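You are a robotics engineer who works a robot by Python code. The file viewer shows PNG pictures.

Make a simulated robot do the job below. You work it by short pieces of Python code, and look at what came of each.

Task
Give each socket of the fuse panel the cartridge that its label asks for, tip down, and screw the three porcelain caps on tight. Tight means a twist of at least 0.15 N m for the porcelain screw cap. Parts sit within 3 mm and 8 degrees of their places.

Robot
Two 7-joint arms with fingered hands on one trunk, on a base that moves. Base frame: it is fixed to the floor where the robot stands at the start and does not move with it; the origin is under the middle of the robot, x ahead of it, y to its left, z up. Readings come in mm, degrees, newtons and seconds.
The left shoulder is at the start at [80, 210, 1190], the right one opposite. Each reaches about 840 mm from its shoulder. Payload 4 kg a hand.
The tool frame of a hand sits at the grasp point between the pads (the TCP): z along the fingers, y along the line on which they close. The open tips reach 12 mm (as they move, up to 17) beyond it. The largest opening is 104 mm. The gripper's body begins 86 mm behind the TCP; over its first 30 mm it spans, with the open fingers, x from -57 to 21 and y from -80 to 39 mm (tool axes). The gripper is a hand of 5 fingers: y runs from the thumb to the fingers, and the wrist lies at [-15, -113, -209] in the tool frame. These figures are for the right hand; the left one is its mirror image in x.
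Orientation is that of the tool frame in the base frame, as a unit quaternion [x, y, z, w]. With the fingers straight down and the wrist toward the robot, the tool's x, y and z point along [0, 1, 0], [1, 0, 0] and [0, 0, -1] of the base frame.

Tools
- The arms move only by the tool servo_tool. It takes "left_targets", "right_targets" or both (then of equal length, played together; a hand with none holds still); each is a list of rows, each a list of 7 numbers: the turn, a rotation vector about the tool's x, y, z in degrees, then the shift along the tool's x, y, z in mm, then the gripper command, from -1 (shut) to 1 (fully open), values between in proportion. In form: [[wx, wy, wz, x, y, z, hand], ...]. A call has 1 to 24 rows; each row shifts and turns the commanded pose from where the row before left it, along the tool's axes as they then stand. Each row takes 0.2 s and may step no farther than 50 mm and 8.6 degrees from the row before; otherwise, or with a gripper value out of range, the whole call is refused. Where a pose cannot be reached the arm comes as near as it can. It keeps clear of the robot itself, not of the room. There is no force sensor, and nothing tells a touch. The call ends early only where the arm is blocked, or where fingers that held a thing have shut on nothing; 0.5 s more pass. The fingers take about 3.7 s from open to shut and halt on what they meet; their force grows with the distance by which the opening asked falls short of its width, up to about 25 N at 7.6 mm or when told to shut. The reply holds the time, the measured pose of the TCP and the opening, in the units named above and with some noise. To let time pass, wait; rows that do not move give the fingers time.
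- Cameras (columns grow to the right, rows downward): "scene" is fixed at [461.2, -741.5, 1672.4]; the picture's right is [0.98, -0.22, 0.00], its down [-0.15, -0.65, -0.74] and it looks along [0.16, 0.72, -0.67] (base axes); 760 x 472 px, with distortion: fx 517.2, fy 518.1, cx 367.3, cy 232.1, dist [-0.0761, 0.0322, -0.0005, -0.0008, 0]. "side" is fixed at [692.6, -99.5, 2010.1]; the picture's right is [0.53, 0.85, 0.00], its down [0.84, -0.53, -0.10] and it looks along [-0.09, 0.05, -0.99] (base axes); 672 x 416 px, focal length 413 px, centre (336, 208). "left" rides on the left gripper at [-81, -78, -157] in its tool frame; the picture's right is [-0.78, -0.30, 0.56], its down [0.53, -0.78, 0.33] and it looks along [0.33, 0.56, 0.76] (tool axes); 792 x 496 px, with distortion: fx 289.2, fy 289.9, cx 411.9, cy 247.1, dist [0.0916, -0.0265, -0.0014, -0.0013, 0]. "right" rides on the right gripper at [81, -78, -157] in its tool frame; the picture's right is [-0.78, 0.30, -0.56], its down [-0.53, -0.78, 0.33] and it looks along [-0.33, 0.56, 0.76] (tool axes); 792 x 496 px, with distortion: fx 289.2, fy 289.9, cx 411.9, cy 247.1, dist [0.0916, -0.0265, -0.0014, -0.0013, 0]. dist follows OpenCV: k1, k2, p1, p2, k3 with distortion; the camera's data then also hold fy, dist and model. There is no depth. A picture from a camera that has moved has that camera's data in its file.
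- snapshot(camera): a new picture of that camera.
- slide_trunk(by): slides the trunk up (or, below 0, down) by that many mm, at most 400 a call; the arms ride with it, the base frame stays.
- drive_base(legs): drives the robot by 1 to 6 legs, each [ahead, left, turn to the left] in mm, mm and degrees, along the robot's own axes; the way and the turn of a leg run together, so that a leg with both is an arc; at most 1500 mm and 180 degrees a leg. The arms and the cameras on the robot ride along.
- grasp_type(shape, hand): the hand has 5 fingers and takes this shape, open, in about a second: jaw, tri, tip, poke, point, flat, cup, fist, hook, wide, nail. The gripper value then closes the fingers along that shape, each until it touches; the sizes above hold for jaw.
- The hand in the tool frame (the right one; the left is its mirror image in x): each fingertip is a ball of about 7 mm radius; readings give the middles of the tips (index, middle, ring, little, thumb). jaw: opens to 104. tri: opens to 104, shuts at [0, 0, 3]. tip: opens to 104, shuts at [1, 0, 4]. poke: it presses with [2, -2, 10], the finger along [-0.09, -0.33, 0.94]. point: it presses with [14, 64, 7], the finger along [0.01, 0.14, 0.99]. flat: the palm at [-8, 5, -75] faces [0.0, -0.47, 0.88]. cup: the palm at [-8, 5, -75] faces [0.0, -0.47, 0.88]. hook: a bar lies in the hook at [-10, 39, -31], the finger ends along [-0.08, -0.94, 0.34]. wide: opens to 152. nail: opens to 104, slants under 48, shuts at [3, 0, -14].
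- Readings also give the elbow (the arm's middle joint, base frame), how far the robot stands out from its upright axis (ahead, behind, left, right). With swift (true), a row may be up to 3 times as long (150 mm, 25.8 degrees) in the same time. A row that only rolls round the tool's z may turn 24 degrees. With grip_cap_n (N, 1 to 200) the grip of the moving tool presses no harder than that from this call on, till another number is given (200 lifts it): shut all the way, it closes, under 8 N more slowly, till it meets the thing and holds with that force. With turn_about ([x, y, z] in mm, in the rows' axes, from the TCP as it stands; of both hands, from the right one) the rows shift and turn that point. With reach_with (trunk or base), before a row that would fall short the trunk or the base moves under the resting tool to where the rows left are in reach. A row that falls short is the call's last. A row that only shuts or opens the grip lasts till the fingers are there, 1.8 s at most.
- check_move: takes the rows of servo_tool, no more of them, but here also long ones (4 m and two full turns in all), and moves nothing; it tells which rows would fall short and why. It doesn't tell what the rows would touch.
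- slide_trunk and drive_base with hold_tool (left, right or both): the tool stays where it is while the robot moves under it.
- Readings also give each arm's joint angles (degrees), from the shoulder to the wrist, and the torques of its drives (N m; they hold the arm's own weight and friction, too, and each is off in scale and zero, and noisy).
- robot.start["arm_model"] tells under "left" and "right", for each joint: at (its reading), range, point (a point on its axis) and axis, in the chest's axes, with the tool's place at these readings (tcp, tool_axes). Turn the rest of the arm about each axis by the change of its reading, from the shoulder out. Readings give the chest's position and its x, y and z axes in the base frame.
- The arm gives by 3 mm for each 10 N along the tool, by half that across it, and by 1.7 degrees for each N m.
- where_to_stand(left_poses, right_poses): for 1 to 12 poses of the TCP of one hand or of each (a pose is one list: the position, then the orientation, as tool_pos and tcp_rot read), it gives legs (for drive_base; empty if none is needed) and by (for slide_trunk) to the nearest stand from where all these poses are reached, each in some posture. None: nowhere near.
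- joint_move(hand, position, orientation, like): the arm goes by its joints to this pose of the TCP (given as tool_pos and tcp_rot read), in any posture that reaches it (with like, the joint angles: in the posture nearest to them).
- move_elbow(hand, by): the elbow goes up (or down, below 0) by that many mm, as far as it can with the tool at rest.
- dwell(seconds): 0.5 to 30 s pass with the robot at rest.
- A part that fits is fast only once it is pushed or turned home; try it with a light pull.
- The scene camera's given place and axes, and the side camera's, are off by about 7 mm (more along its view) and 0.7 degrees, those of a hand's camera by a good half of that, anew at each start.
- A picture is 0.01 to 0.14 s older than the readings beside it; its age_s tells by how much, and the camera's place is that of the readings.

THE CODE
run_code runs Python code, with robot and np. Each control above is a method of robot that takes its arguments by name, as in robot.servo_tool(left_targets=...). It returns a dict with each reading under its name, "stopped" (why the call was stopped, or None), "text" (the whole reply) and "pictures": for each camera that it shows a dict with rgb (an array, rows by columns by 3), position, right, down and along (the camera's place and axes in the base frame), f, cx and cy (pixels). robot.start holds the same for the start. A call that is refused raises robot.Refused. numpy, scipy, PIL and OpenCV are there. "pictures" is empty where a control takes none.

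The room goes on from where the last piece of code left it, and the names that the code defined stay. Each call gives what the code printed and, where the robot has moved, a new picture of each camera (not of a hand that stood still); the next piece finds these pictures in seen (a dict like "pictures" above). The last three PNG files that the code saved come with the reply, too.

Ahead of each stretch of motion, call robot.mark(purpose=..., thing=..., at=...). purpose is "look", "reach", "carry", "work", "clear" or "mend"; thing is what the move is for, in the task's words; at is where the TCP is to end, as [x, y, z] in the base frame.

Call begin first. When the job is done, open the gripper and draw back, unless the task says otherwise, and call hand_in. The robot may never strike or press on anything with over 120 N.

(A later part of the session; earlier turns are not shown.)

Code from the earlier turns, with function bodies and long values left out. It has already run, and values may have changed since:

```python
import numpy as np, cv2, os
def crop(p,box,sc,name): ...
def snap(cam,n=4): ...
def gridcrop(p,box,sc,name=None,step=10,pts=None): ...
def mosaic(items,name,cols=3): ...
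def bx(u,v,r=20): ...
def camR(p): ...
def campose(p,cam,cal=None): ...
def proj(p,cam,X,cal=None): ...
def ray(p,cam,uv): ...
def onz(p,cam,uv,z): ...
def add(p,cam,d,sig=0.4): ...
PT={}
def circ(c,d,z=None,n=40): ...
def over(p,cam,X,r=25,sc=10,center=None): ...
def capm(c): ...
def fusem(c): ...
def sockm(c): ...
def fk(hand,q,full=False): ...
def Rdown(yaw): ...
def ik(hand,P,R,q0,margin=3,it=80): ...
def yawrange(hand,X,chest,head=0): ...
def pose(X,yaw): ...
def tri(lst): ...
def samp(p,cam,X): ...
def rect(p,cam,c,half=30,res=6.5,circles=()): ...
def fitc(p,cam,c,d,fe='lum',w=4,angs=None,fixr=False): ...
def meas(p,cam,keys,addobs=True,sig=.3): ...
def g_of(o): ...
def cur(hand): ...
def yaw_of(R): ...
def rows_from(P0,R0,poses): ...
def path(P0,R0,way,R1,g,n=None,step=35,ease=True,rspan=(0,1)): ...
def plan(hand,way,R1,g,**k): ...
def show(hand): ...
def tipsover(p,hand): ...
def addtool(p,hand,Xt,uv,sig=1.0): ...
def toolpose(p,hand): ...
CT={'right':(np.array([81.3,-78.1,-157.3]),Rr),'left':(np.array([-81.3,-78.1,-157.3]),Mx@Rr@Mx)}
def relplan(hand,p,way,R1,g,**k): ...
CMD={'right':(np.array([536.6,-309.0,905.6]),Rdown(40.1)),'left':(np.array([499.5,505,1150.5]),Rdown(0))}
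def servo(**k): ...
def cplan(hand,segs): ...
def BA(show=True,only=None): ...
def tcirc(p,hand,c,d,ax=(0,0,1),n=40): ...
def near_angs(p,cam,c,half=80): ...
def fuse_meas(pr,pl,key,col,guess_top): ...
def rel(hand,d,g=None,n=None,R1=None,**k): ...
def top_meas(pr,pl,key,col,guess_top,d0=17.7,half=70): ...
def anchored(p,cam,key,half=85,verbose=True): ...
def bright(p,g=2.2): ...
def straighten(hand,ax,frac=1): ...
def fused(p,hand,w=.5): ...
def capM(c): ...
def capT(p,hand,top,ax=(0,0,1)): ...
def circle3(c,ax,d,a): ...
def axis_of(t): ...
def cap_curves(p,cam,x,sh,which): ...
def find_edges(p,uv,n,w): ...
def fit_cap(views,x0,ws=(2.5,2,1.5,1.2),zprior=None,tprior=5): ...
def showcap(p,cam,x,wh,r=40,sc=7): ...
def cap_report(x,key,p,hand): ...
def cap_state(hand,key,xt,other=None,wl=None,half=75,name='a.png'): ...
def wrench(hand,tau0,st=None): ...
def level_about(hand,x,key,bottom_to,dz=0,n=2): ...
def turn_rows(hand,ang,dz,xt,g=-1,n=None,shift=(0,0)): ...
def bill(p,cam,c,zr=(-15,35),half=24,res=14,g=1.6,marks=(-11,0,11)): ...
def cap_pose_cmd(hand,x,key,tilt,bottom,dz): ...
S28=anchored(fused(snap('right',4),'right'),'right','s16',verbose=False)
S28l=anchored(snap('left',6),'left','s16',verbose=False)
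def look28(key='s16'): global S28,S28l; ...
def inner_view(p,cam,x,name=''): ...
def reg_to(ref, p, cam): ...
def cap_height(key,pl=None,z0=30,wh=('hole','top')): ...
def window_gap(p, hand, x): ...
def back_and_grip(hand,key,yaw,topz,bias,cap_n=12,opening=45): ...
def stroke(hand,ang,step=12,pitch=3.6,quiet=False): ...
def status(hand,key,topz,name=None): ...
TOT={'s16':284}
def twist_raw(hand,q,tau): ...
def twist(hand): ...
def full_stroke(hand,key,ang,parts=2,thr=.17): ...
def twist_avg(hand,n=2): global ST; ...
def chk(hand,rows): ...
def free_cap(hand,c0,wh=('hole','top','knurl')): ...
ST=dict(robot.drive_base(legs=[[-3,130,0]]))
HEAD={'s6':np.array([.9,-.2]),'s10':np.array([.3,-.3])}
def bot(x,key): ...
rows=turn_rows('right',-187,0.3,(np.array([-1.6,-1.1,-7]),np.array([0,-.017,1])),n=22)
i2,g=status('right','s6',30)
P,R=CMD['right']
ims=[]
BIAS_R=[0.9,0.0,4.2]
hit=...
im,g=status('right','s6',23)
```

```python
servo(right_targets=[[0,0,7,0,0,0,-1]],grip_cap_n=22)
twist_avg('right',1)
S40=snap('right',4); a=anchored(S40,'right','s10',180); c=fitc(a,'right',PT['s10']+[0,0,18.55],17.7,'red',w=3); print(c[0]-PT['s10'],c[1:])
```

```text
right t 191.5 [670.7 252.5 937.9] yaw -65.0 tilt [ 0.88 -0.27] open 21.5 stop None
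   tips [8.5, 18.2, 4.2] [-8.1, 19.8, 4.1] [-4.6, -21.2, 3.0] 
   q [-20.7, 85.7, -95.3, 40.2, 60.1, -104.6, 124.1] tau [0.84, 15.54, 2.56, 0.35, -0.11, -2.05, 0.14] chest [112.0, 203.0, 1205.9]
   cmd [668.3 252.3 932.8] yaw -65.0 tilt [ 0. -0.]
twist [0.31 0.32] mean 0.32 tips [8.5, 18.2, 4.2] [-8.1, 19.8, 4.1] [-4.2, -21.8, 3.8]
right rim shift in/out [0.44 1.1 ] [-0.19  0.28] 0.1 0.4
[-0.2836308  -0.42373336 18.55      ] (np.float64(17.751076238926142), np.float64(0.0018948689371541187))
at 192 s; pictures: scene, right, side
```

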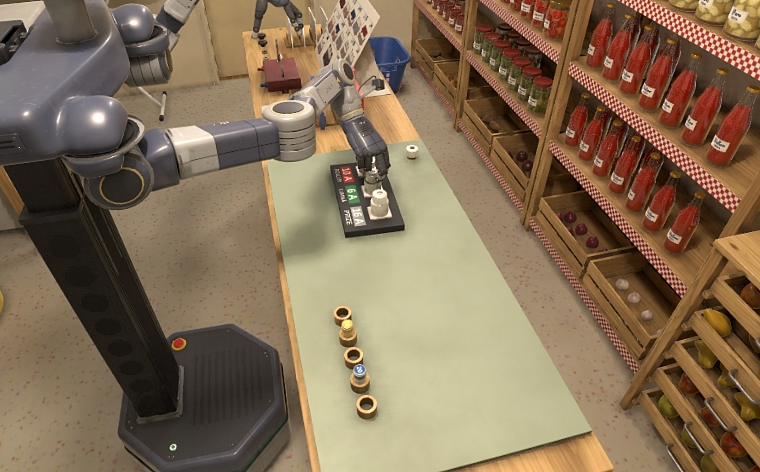

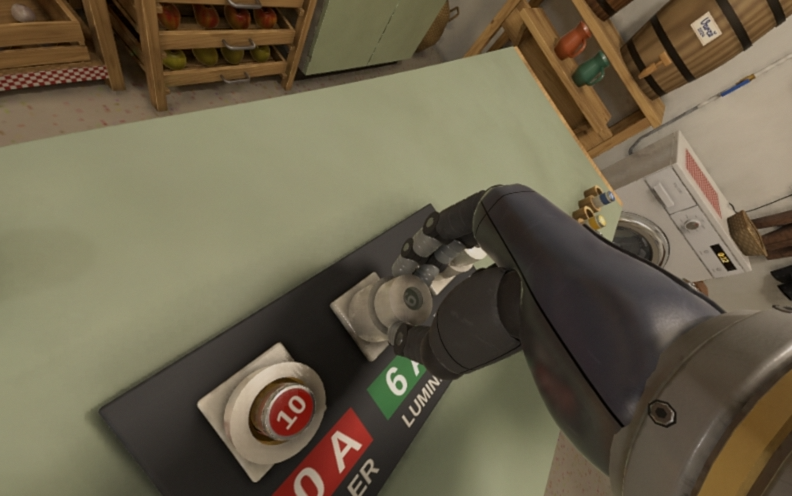

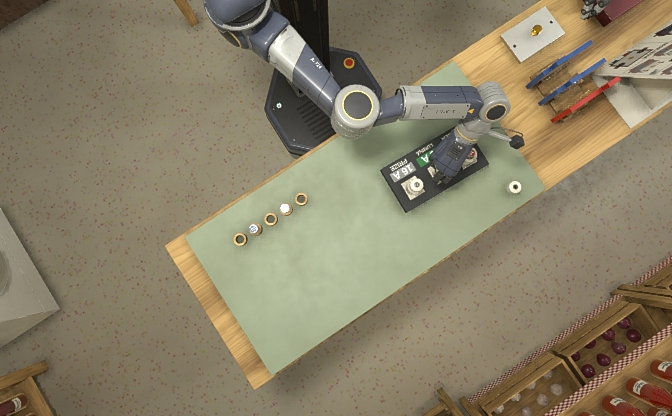

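```python
HEAD['s10']=np.array([0.,-.35])
def fake(hand,P,R):
    q=dict(S40); q['position']=np.array(P)+R@CT[hand][0]; q['right'],q['down'],q['along']=(R@CT[hand][1]).T; return q
Pp=np.array([560,20,1020.]); Rp=Rdown(55)
print(proj(fake('right',Pp,Rp),'right',np.array([PT['s10'],PT['s10']+[0,0,60],PT['cC']])))
robot.mark(purpose='clear',thing='porcelain cap',at=list(map(float,Pp)))
G=g_of(50)
servo(right_targets=[[0,0,0,0,0,0,G]],quiet=True,grip_cap_n=14)
P,R=CMD['right']
rows=cplan('right',[([P+[0,0,14]],R,G,dict(n=1)),([P+[0,-1,38]],R,G,dict(n=1)),([P+[-12,-22,60],Pp],Rp,G,dict(n=15,ease=False))])
print(chk('right',rows))
servo(right_targets=rows)
robot.mark(purpose='reach',thing='porcelain cap',at=[814,404,888])
ST=dict(robot.grasp_type(shape='tri',hand='left')); show('left')
S41=fused(snap('right',4),'right'); S41l=fused(snap('left',4),'left')
meas(S41,'right',['cC']); meas(S41l,'left',['cC'])
P,R=CMD['left']
for y0 in(100,115,130):
    poses=[(np.array([560,520,1110.]),Rdown(0),0),(PT['cC']+[0,0,25],Rdown(5),0),(PT['cC']+[0,0,-6],Rdown(5),0),(PT['cC']+[0,0,80],Rdown(15),0),(PT['s10']+[0,0,55],Rdown(y0),0),(PT['s10']+[0,0,22],Rdown(y0),0)]
    print(y0,chk('left',rows_from(P,R,poses)+[[0,0,20,0,0,0,0]]*15))
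```

```text
[[386.88070669  76.20095087]
 [410.89245291  36.54179222]
 [440.07494198  83.87556558]]
every row is in reach
right t 198.3 [ 559.2   19.6 1024.7] yaw 54.8 tilt [ 0.59 -0.43] open 50.4 stop None
   tips [8.9, 31.7, 4.0] [-8.9, 31.2, 4.5] [-0.4, -32.5, 3.4] 
   q [65.6, 88.0, -80.5, 107.3, 99.1, -63.5, -14.6] tau [-0.86, 9.27, 5.16, -0.07, 0.07, 1.01, 0.11] chest [110.7, 199.0, 1197.3]
   cmd [ 560.   20. 1020.] yaw 55.0 tilt [ 0. -0.]
left t 199.2 [ 494.8  636.6 1151.5] yaw 0.0 tilt [-0.16  0.  ] open 102.0 stop None
   tips [-7.9, 58.1, 3.4] [8.8, 59.1, 4.1] [0.7, -59.9, 2.1] 
   q [89.2, 82.7, -44.2, 101.4, 85.4, -99.6, 6.7] tau [0.23, 9.75, 3.98, -0.73, -0.01, 0.73, 0.07] chest [110.7, 199.0, 1197.3]
right cC [812.4 401.6 894.1] d 13.1 err 0.25 shift [-1.2 -2.2]
left cC [812.6 403.1 894.1] d 13.9 err 0.2 shift [-1.  -0.6]
100 left hand would fall short: row 20, 21 (row 20: joint 3, 5, 6 at its end (1 is at the shoulder); short by 2.0 mm and 16.0 degrees; no clear posture reaches the last pose from here; it does with the base 100.0 mm ahead and 0.0 to the left; it does with the tool turned by [-5.0, -14.0, 0.0] degrees about the base axes; with reach_
115 left hand would fall short: row 20, 21 (row 20: joint 3, 5, 6 at its end (1 is at the shoulder); short by 2.0 mm and 3.0 degrees; no clear posture reaches the last pose from here; it does with the base 100.0 mm ahead and 0.0 to the left; it does with the tool turned by [-1.0, -15.0, 0.0] degrees about the base axes; with reach_w
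130 left hand would fall short: row 21 (row 21: joint 3, 5, 6 at its end (1 is at the shoulder); short by 2.0 mm and 7.0 degrees; no clear posture reaches the last pose from here; it does with the base 100.0 mm ahead and 0.0 to the left; it does with the tool turned by [3.0, -15.0, 0.0] degrees about the base axes; with reach_with t
at 199 s; pictures: scene, right, side
```

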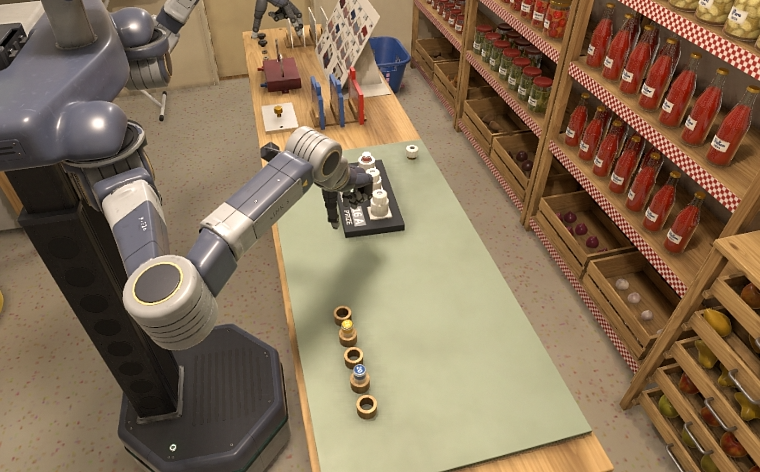

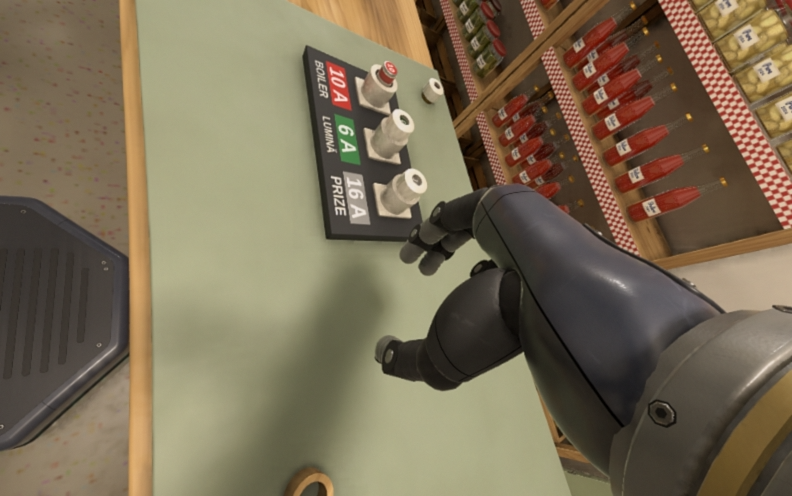

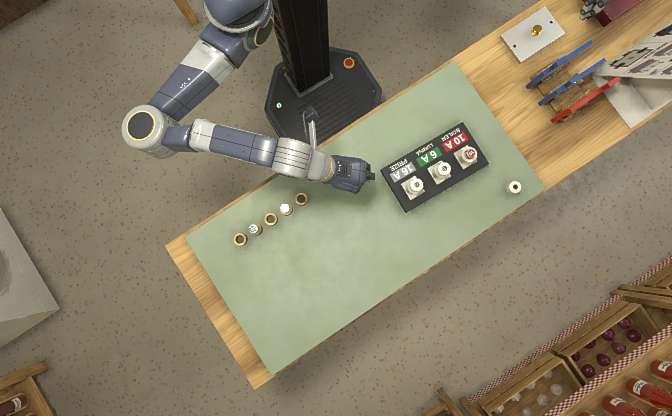

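```python
G=g_of(48); Rg=Rdown(10); tgt=PT['cC']+[-.5,-.5,20]
rows=cplan('left',[([[535,550,1135],[600,490,1095],tgt+[-30,10,45],tgt],Rg,G,dict(n=14))])
print(chk('left',rows))
servo(left_targets=rows,grip_cap_n=14)
x,P,R,e=free_cap('left',PT['cC'])
S42=fused(snap('left',4),'left')
X=tipsover(S42,'left'); gridcrop(bright(S42,1.4),(350,215,490,370),7,'b.png',pts=proj(S42,'left',X)-.5)
```

```text
every row is in reach
left t 203.1 [811.7 402.5 913.2] yaw 9.9 tilt [-0.06 -0.25] open 47.4 stop None
   tips [-9.3, 31.6, 4.8] [8.5, 30.9, 3.9] [0.0, -32.3, 3.3] 
   q [26.6, 75.2, -77.6, 56.4, 46.6, -63.0, 43.4] tau [0.75, 14.3, 3.85, 2.25, -0.47, 0.5, 0.05] chest [111.4, 198.5, 1188.9]
   cmd [813.1 403.3 914.1] yaw 10.0 tilt [0. 0.]
cap [814.4 404.6 894.8  -0.    0.1] err 0.11 TCP [810.6 402.7 913.9] in tool [ 1.3  4.  19. ] [0.4 0. ]
at 203 s; pictures: scene, left, side, a.png, b.png
```

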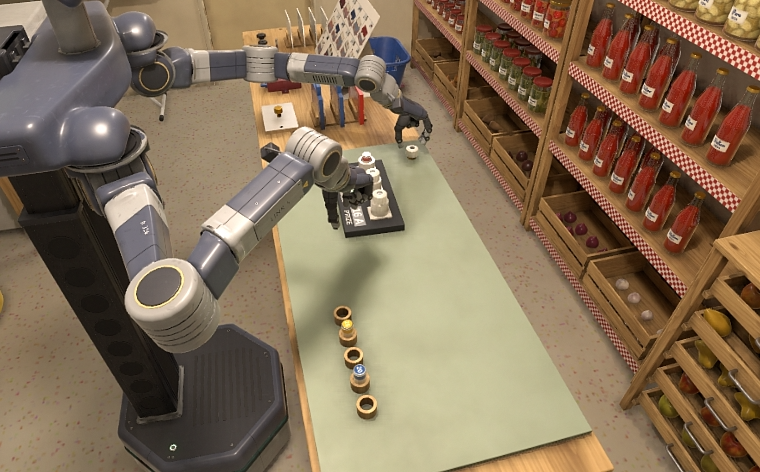

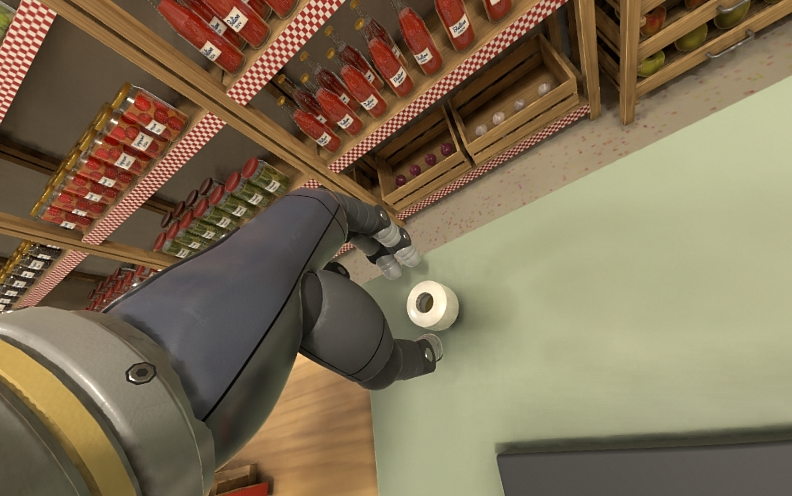

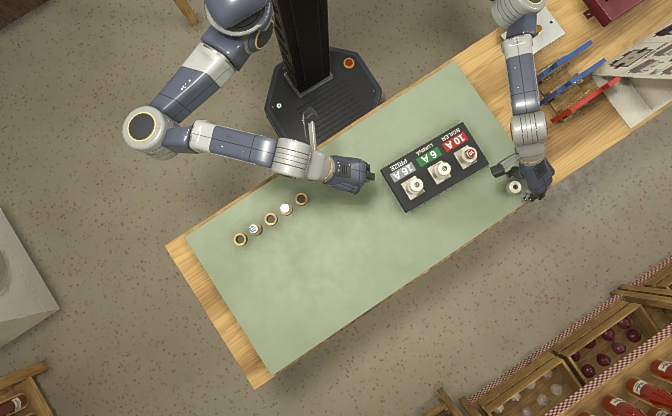

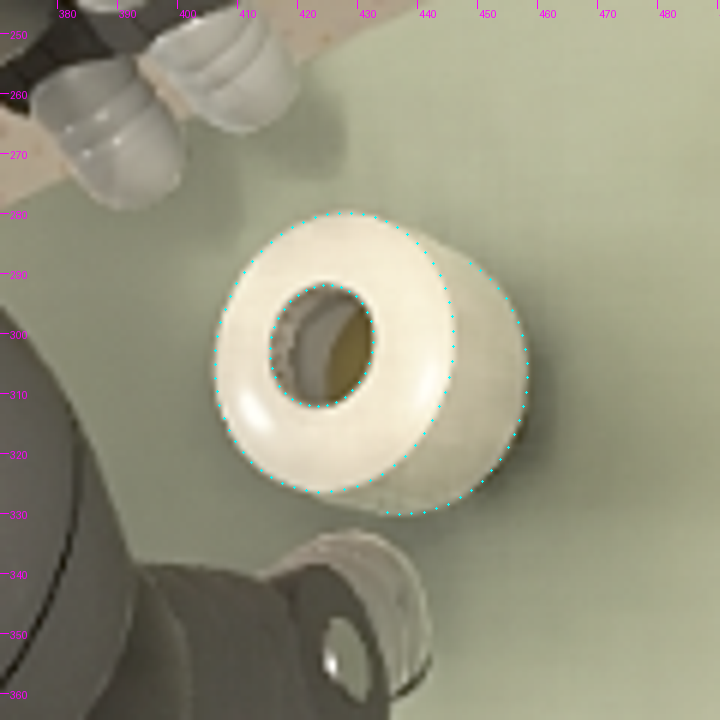

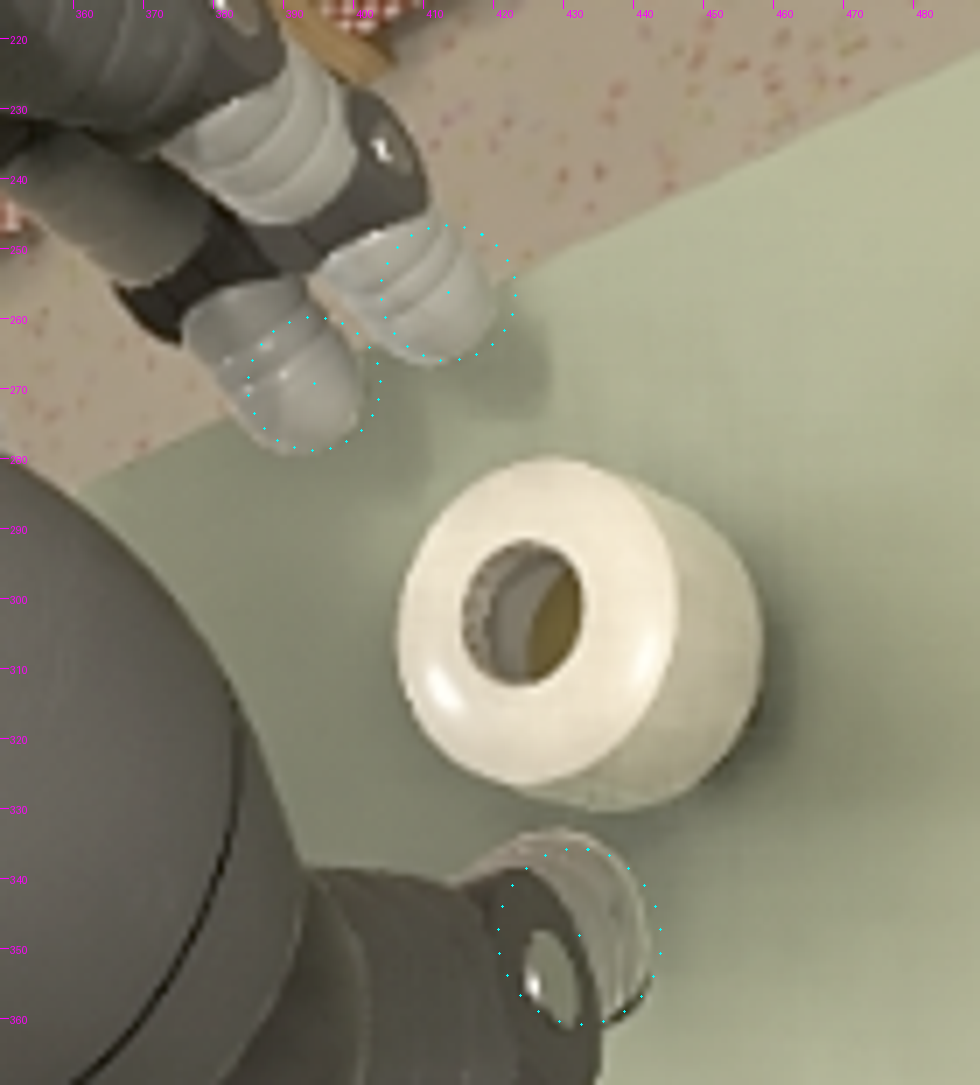

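```python
f=ST['left_fingertips']
addtool(S42,'left',f[0],(350+436/7,215+305/7)); addtool(S42,'left',f[1],(350+304/7,215+395/7))
meas(S42,'left',['cC']); BA(only='sc');
x,P,R,e=free_cap('left',PT['cC'])
d=(x[:3]-R@[0.5,-.8,0]-P)*[.7,.7,1]+[0,0,-5.8]; print(d)
servo(left_targets=rel('left',d,n=3))
x,P,R,e=free_cap('left',x[:3]); off=R.T@(x[:3]-P)
W1L=['hole','top',('knurl',(-50,78)),'hb']
if np.hypot(off[0]-.5,off[1]+.8)<2.3:
    servo(left_targets=[[0,0,0,0,0,0,-1]],grip_cap_n=14)
    x,P,R,e=free_cap('left',x[:3],W1L); xt=(R.T@(x[:3]-P),R.T@axis_of(x[3:]))
```

```text
left cC [814.7 405.  894.1] d 14.8 err 0.07 shift [1.1 1.2]
code17:28: RuntimeWarning: invalid value encountered in sqrt
  sd=np.sqrt(np.diag(np.linalg.inv(so.jac.T@so.jac)))
scene [ -0.16  -0.73   0.03 -12.13   3.67  -0.23] [0.11 0.16 0.15 3.23 2.08 1.74]
side [-0.2  -0.02  0.21  0.24  0.72 -3.64] [0.21 0.18 0.08 3.63 3.55 1.27]
left [ 0.27  0.36 -0.19  0.2  -0.26  0.06] [0.15 0.14 0.11 0.73 0.8   nan]
right [-0.33  0.18  0.34  0.93  0.55  2.66] [0.09 0.11 0.09 0.52 0.61  nan]
cA [ 594.8 -244.1  893.7] [0.4 0.5 nan]
cB [ 851.6 -311.3  893.7] [1.1 0.7 nan]
cB2 [ 810.3 -243.4  963.9] [nan nan nan]
cC [814.3 403.9 893.6] [0.2 0.6 nan]
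s10 [672.5 337.3 920. ] [nan 0.4 nan]
s16 [667.  167.2 920. ] [nan 0.4 nan]
s6 [669.7 252.2 920. ] [nan 0.4 nan]
rms 0.42 tool res [-0.6 -0.4  0.1  0.2  0.   0.1  0.2 -0.3 -0.2 -0.2]
cap [814.6 404.  894.1   0.1   0.2] err 0.10 TCP [810.6 402.7 913.9] in tool [ 0.7  4.2 19.8] [0.4 0.2]
[  3.42987073   0.68525548 -25.62392592]
left t 204.2 [814.1 405.8 888.5] yaw 9.9 tilt [-0.06 -0.25] open 47.4 stop None
   tips [-9.3, 31.6, 4.8] [8.5, 30.9, 3.9] [0.0, -32.3, 3.3] 
   q [25.9, 72.9, -78.0, 53.9, 45.1, -60.1, 43.1] tau [0.32, 14.08, 3.53, 2.22, -0.4, 0.63, -0.01] chest [111.3, 198.5, 1188.9]
   cmd [816.5 404.  888.4] yaw 10.0 tilt [0. 0.]
cap [814.7 404.4 893.1  -0.2   0.3] err 0.19 TCP [813.5 405.4 888.6] in tool [-1.3  1.  -4.5] [ 0.6 -0.1]
at 204 s; pictures: scene, left, side, a.png
```

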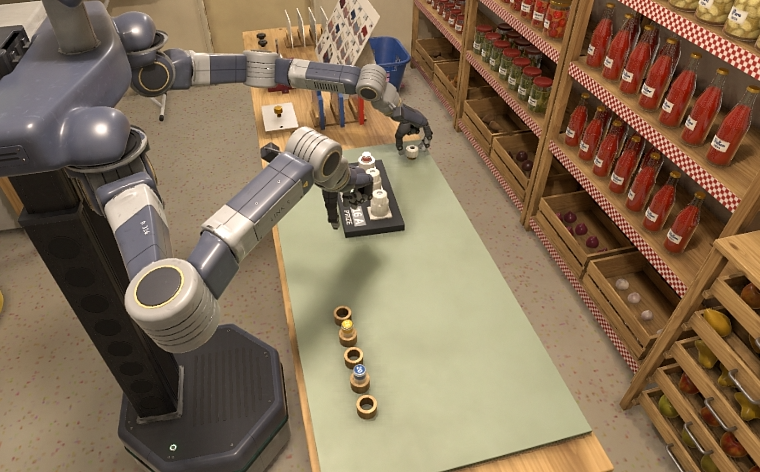

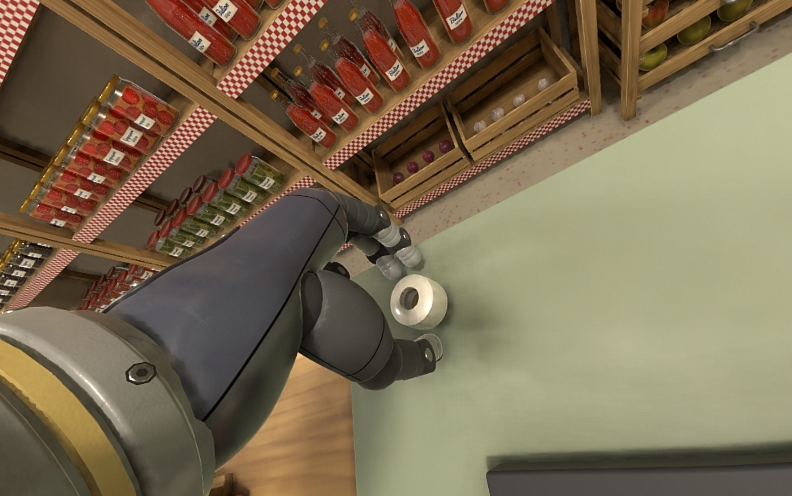

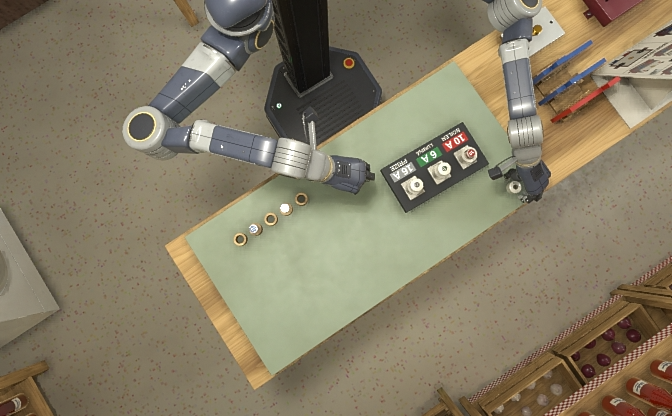

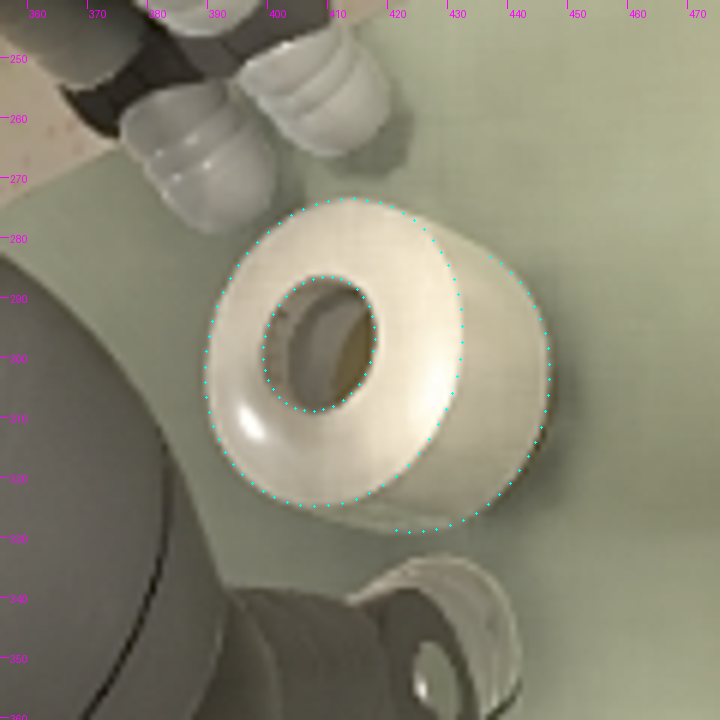

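```python
servo(left_targets=[[0,0,0,-.6,.7,.8,g_of(42)],[0,0,0,0,0,0,-1]],grip_cap_n=14)
x,P,R,e=free_cap('left',x[:3],W1L); xt=(R.T@(x[:3]-P),R.T@axis_of(x[3:]))
```

```text
left t 206.0 [815.6 403.4 888.5] yaw 9.9 tilt [-0.06 -0.25] open 27.0 stop None
   tips [-9.0, 19.4, 4.6] [9.2, 19.5, 3.9] [-0.4, -22.6, 3.1] 
   q [25.5, 72.8, -78.0, 53.5, 45.0, -59.9, 43.1] tau [0.41, 14.16, 3.59, 1.83, -0.47, 0.53, 0.04] chest [111.2, 198.5, 1188.9]
   cmd [817.3 403.5 887.6] yaw 10.0 tilt [0. 0.]
cap [816.2 404.5 893.2  -0.   -0.4] err 0.18 TCP [815.3 403.7 888.2] in tool [ 0.7  1.  -5. ] [-0.1 -0.1]
at 206 s; pictures: scene, left, side, a.png
```

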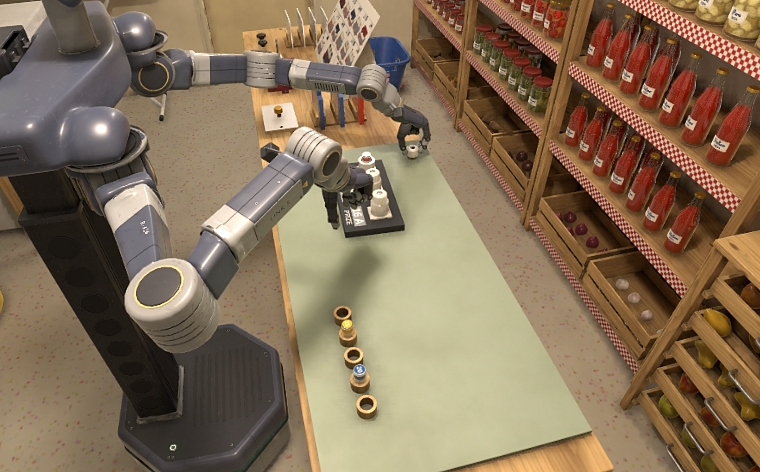

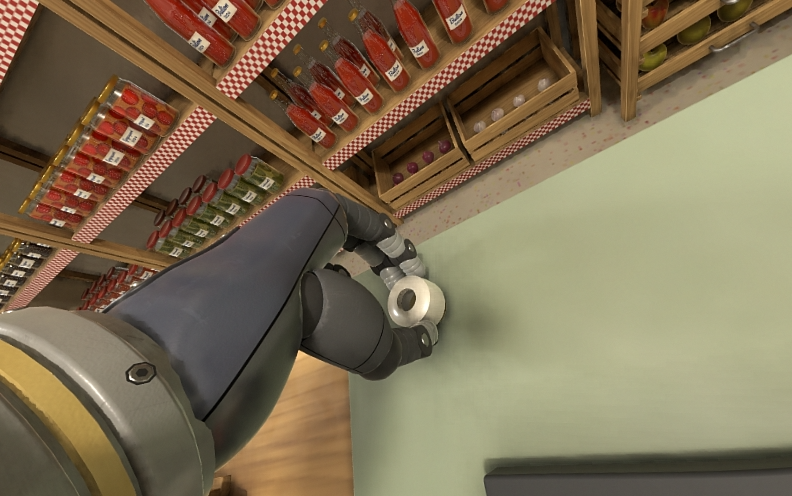

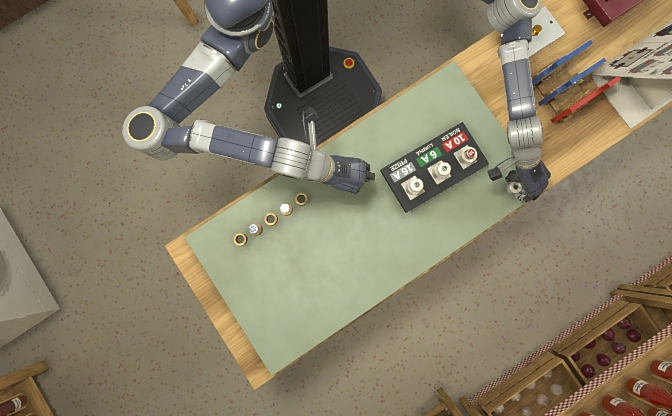

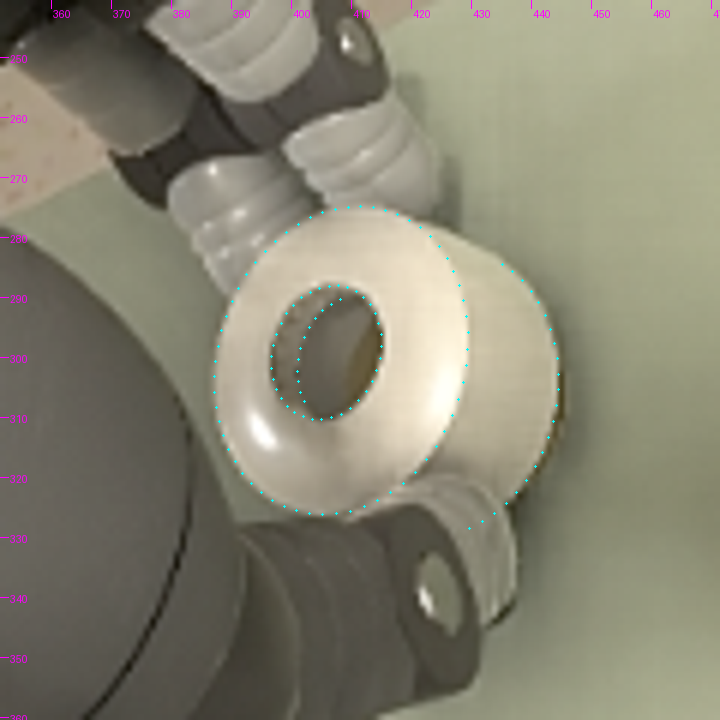

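```python
P,R=CMD['left']; Rp=Rdown(105)
tgt=PT['s10']+np.r_[HEAD['s10'],18.5+7]-Rp@(xt[0]+xt[1]*30.7)-np.array([-1,0,0.5])
rows=cplan('left',[([P+[0,0,8]],R,-1,dict(n=1)),([P+[-6,-3,40],P+[-40,-20,80],tgt+[25,12,10],tgt],Rp,-1,dict(n=16,rspan=(0.03,1)))])
print(chk('left',rows), np.abs(np.array(rows)[:,2]).max())
robot.mark(purpose='carry',thing='porcelain cap',at=[672,337,946])
servo(left_targets=rows)
tau0=np.array(ST['left_joint torques']); print(twist('left'))
def look29(key='s10'):
    global S28,S28l
    S28l=anchored(fused(snap('left',4),'left'),'left',key,verbose=False); S28=anchored(snap('right',6),'right',key,verbose=False)
    mosaic([bill(S28l,'left',PT[key],g=1.2),bill(S28,'right',PT[key],g=1.2)],'b.png',2)
x,xt=cap_state('left','s10',xt,'right',wl=[('top',(-170,170)),('knurl',(-78,20)),('shell',(-60,40))]); look29()
```

```text
every row is in reach 8.208889862561042
left t 210.0 [672.7 336.2 972.3] yaw 105.2 tilt [ 0.02 -0.11] open 26.3 stop None
   tips [-9.0, 19.4, 4.6] [9.4, 18.8, 4.0] [-0.1, -22.3, 3.3] 
   q [3.1, 95.0, -102.9, 48.6, 82.5, -115.2, 146.0] tau [0.45, 13.62, 2.46, -1.65, -0.56, -0.82, 0.0] chest [111.4, 198.0, 1189.0]
   cmd [674.3 336.3 970.8] yaw 105.0 tilt [0. 0.]
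0.08265586380852044
left rim shift in/out [-0.94  1.16] [-0.87  1.12] 0.09 0.09
err 0.23
top rel [ 0.5 -1.8 58.6] tilt [-0.2 -0.2] shell bottom rel [ 0.3 -1.9 27.8] | in tool [ 0.2  0.2 -6.3] [ 0.3 -0.1]
right rim shift in/out [-0.96 -1.64] [-1.26 -2.5 ] 0.17 0.11
err 0.18
top rel [-0.1 -1.5 57.7] tilt [-0.1  0.1] shell bottom rel [-0.1 -1.5 27. ] | in tool [ 0.6  0.6 -5.4] [0.1 0.1]
at 210 s; pictures: scene, left, side, a.png, b.png
```

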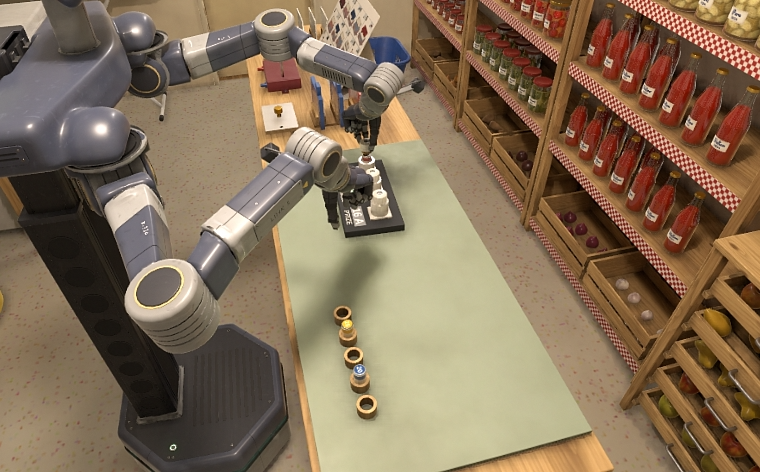

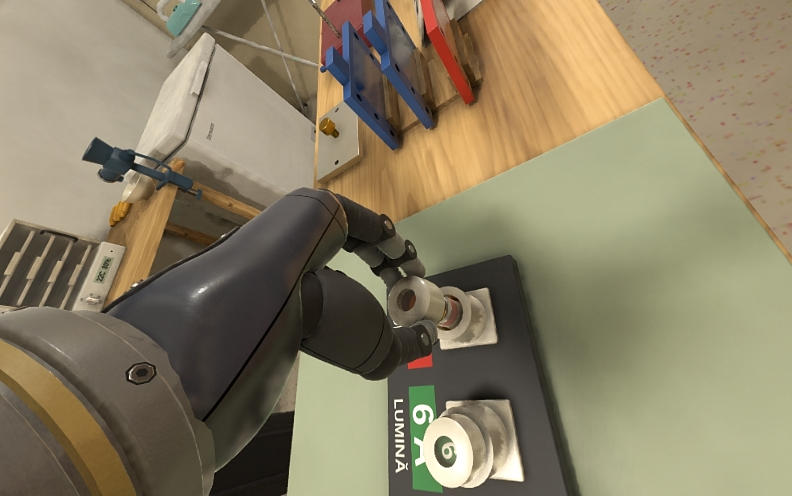

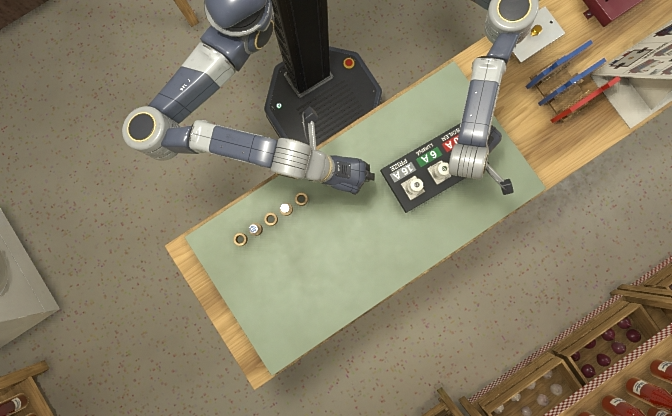

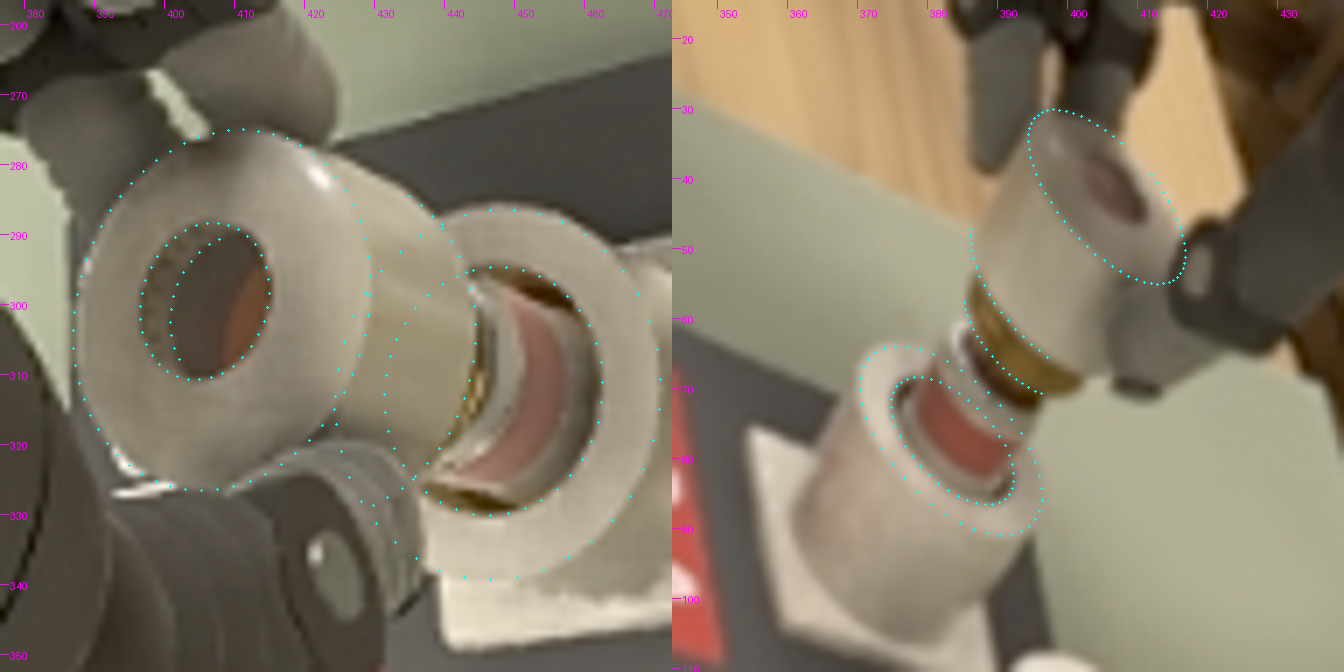

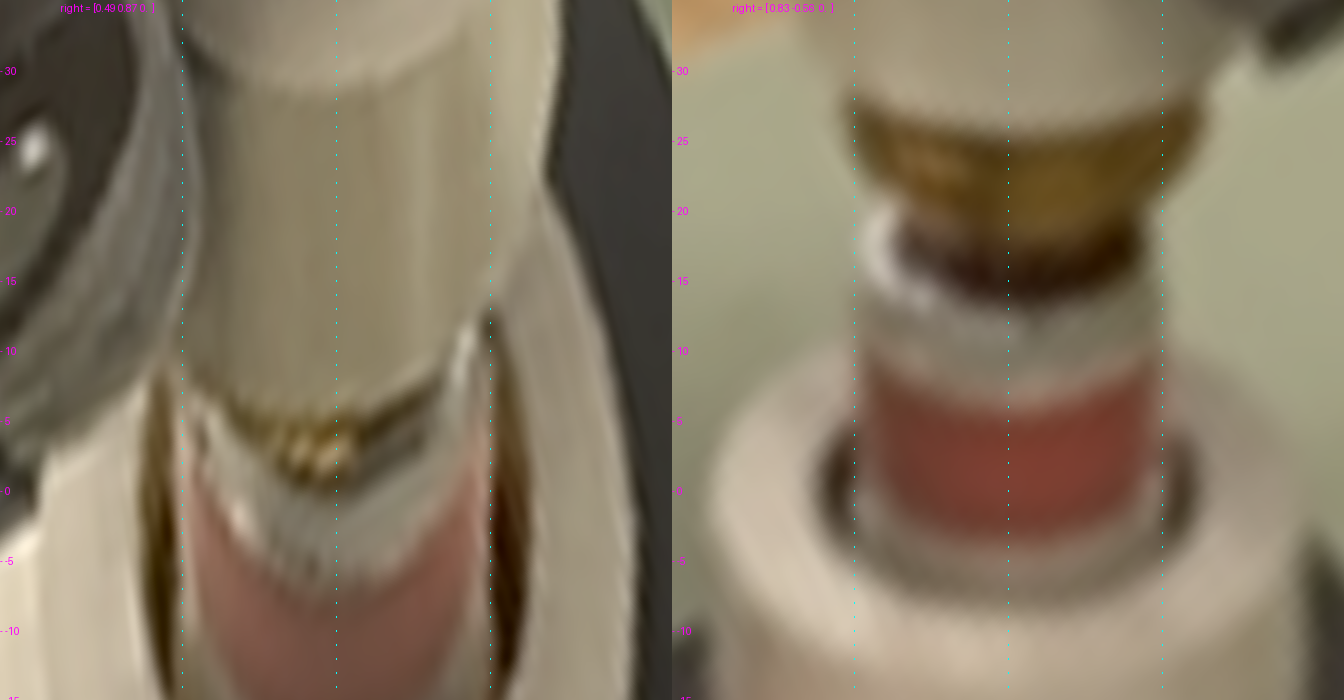

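```python
WR=[('top',(-170,170)),('knurl',(-78,30)),('shell',(-75,75))]
b=bot(x,'s10')
servo(left_targets=rel('left',np.r_[(HEAD['s10']-[0.05,-1.6])*.9,19.8-b[2]],n=2,ease=False))
x,xt=cap_state('left','s10',xt,'right',wl=WR); look29(); print('F',wrench('left',tau0).round(2),twist('left'))
```

```text
left t 211.4 [672.5 336.7 964.6] yaw 105.2 tilt [-0.1  -0.13] open 26.3 stop None
   tips [-9.0, 19.4, 4.6] [9.4, 18.8, 4.0] [-0.1, -22.3, 3.3] 
   q [3.1, 95.6, -106.5, 49.0, 85.6, -112.9, 146.6] tau [0.3, 13.66, 2.96, -1.36, -0.48, -0.68, 0.06] chest [111.4, 198.1, 1190.5]
   cmd [674.3 337.4 963.6] yaw 105.0 tilt [0. 0.]
left rim shift in/out [-0.61  0.3 ] [-0.48  0.3 ] 0.08 0.09
err 0.21
top rel [-1.3 -0.2 50.1] tilt [-0.2 -0.1] shell bottom rel [-1.4 -0.3 19.4] | in tool [ 1.   0.7 -5.3] [ 0.2 -0. ]
right rim shift in/out [-0.98 -1.61] [-1.31 -2.64] 0.15 0.1
err 0.2
top rel [-1.1 -0.3 50.5] tilt [-0.  -0.2] shell bottom rel [-1.1 -0.4 19.7] | in tool [ 0.8  0.5 -5.7] [ 0.  -0.1]
F [ 0.3  -0.9   0.14  0.08] -0.00035891780139585
at 211 s; pictures: scene, left, side, a.png, b.png
```

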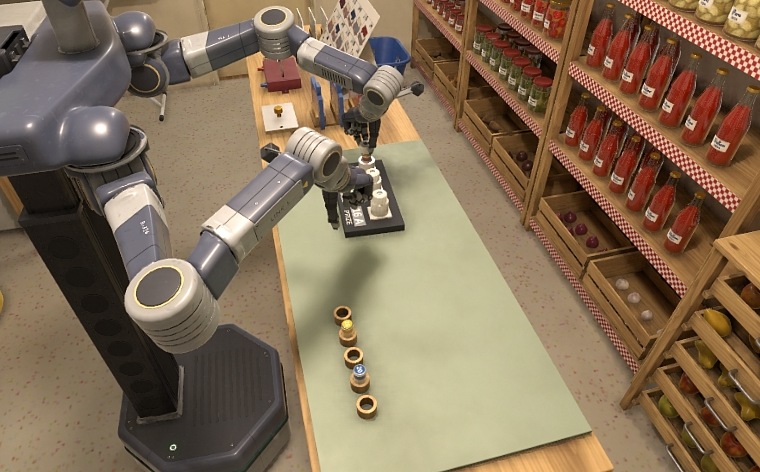

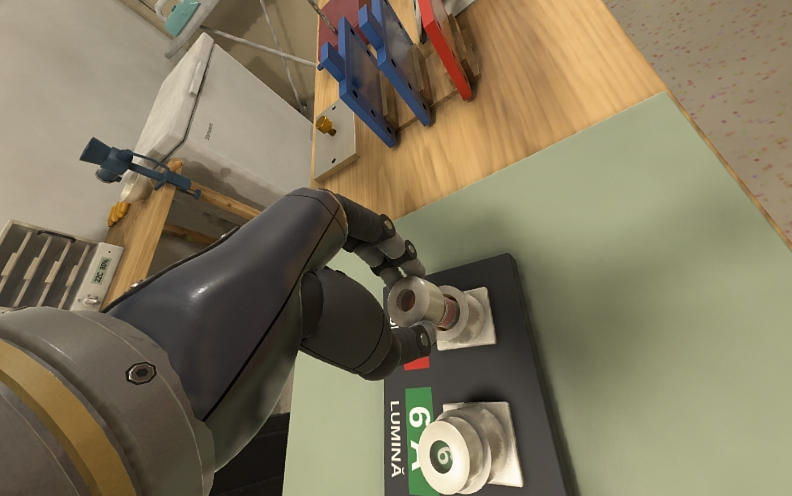

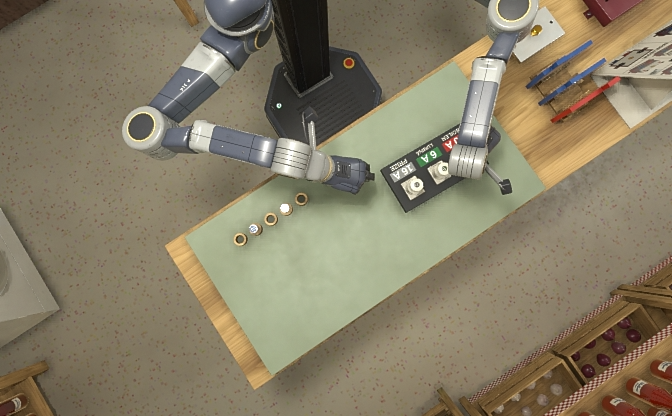

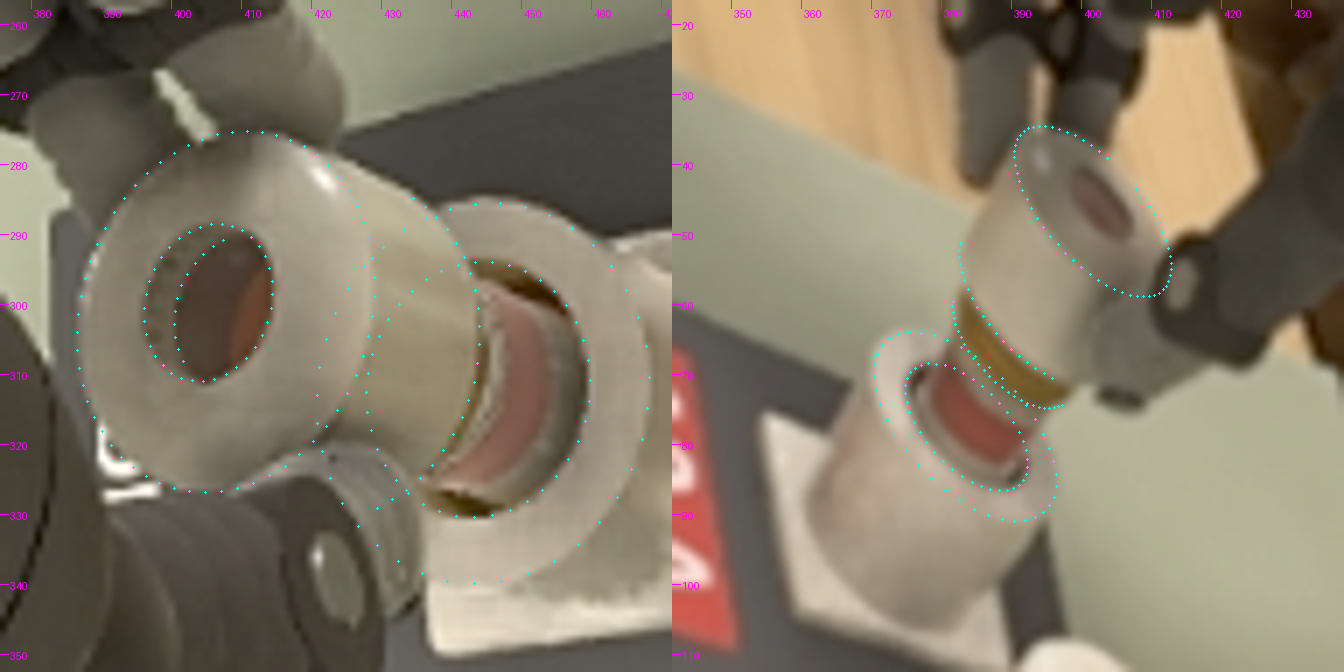

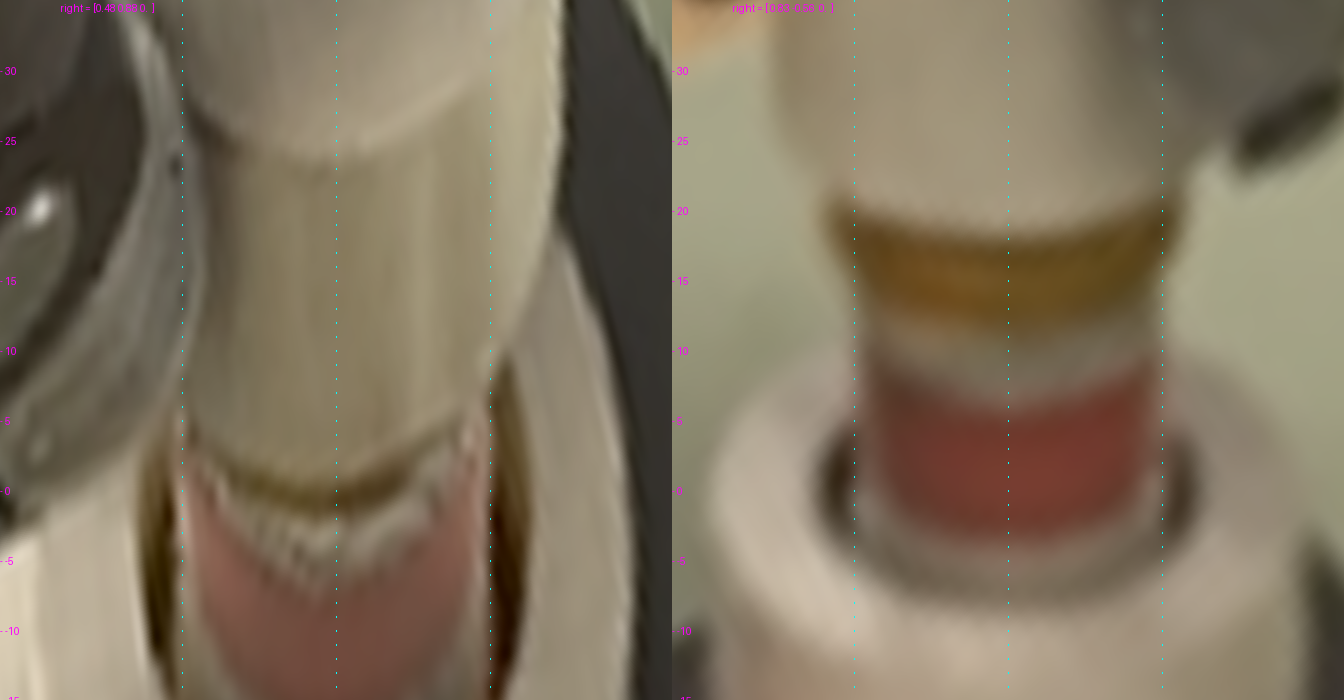

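```python
print(PT, TOT, CMD['left'][0], yaw_of(CMD['left'][1]))
```

```text
{'cA': array([ 594.80857535, -244.12927469,  893.67741655]), 'cB': array([ 851.58760672, -311.29644171,  893.65264672]), 'cC': array([814.28187827, 403.91346269, 893.63532098]), 'f10': array([ 533.76932833, -308.64869019,  912.76363197]), 'f16': array([ 527.75996476, -109.29431173,  912.75683995]), 'f20': array([ 532.37790631, -258.71305688,  912.77851588]), 'f25': array([ 529.77200262, -158.80963838,  912.79378864]), 'f6': array([ 531.04506289, -208.74590583,  912.75671061]), 'mFL': array([865.82245599, 489.31851777, 861.15155995]), 'mFR': array([ 890.51240757, -428.23483618,  861.15931201]), 'mNR': array([ 442.80895096, -440.24901305,  861.15026448]), 'pFL': array([722.26871616, 384.82805223, 882.02793289]), 'pFR': array([714.29282155, 116.68243729, 882.02524177]), 'pNL': array([585.61738525, 388.82848155, 882.05100647]), 'pNR': array([576.75341835, 120.83242981, 882.02165727]), 's10': array([672.45627741, 337.33322765, 920.03439908]), 's16': array([666.98891064, 167.17892626, 919.97404294]), 's6': array([669.66034862, 252.24778312, 920.00717347]), 'cB2': array([ 810.3373298 , -243.37681536,  963.88728506])} {'s16': 938.0, 's6': 933.0} [674.26269148 337.40942738 963.60906026] 104.99999999999999
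at 211 s; pictures: none, as the robot has not moved
```

```python
x,xt=cap_state('left','s10',xt,'right',wl=WR); look29(); print(xt, HEAD)
```

```text
left rim shift in/out [-0.62  0.31] [-0.44  0.34] 0.08 0.1
err 0.2
top rel [-1.3 -0.3 50.2] tilt [-0.2 -0.1] shell bottom rel [-1.3 -0.4 19.5] | in tool [ 1.   0.6 -5.4] [ 0.1 -0. ]
right rim shift in/out [-1.02 -1.59] [-1.33 -2.7 ] 0.17 0.1
err 0.2
top rel [-1.1 -0.4 50.5] tilt [ 0.  -0.1] shell bottom rel [-1.1 -0.5 19.8] | in tool [ 0.8  0.5 -5.7] [-0.  -0.1]
(array([ 0.82668975,  0.50645566, -5.72471041]), array([-0.00027551, -0.00139241,  0.99999899])) {'s6': array([ 0.8 , -0.15]), 's10': array([ 0.  , -0.35])}
at 211 s; pictures: a.png, b.png
```

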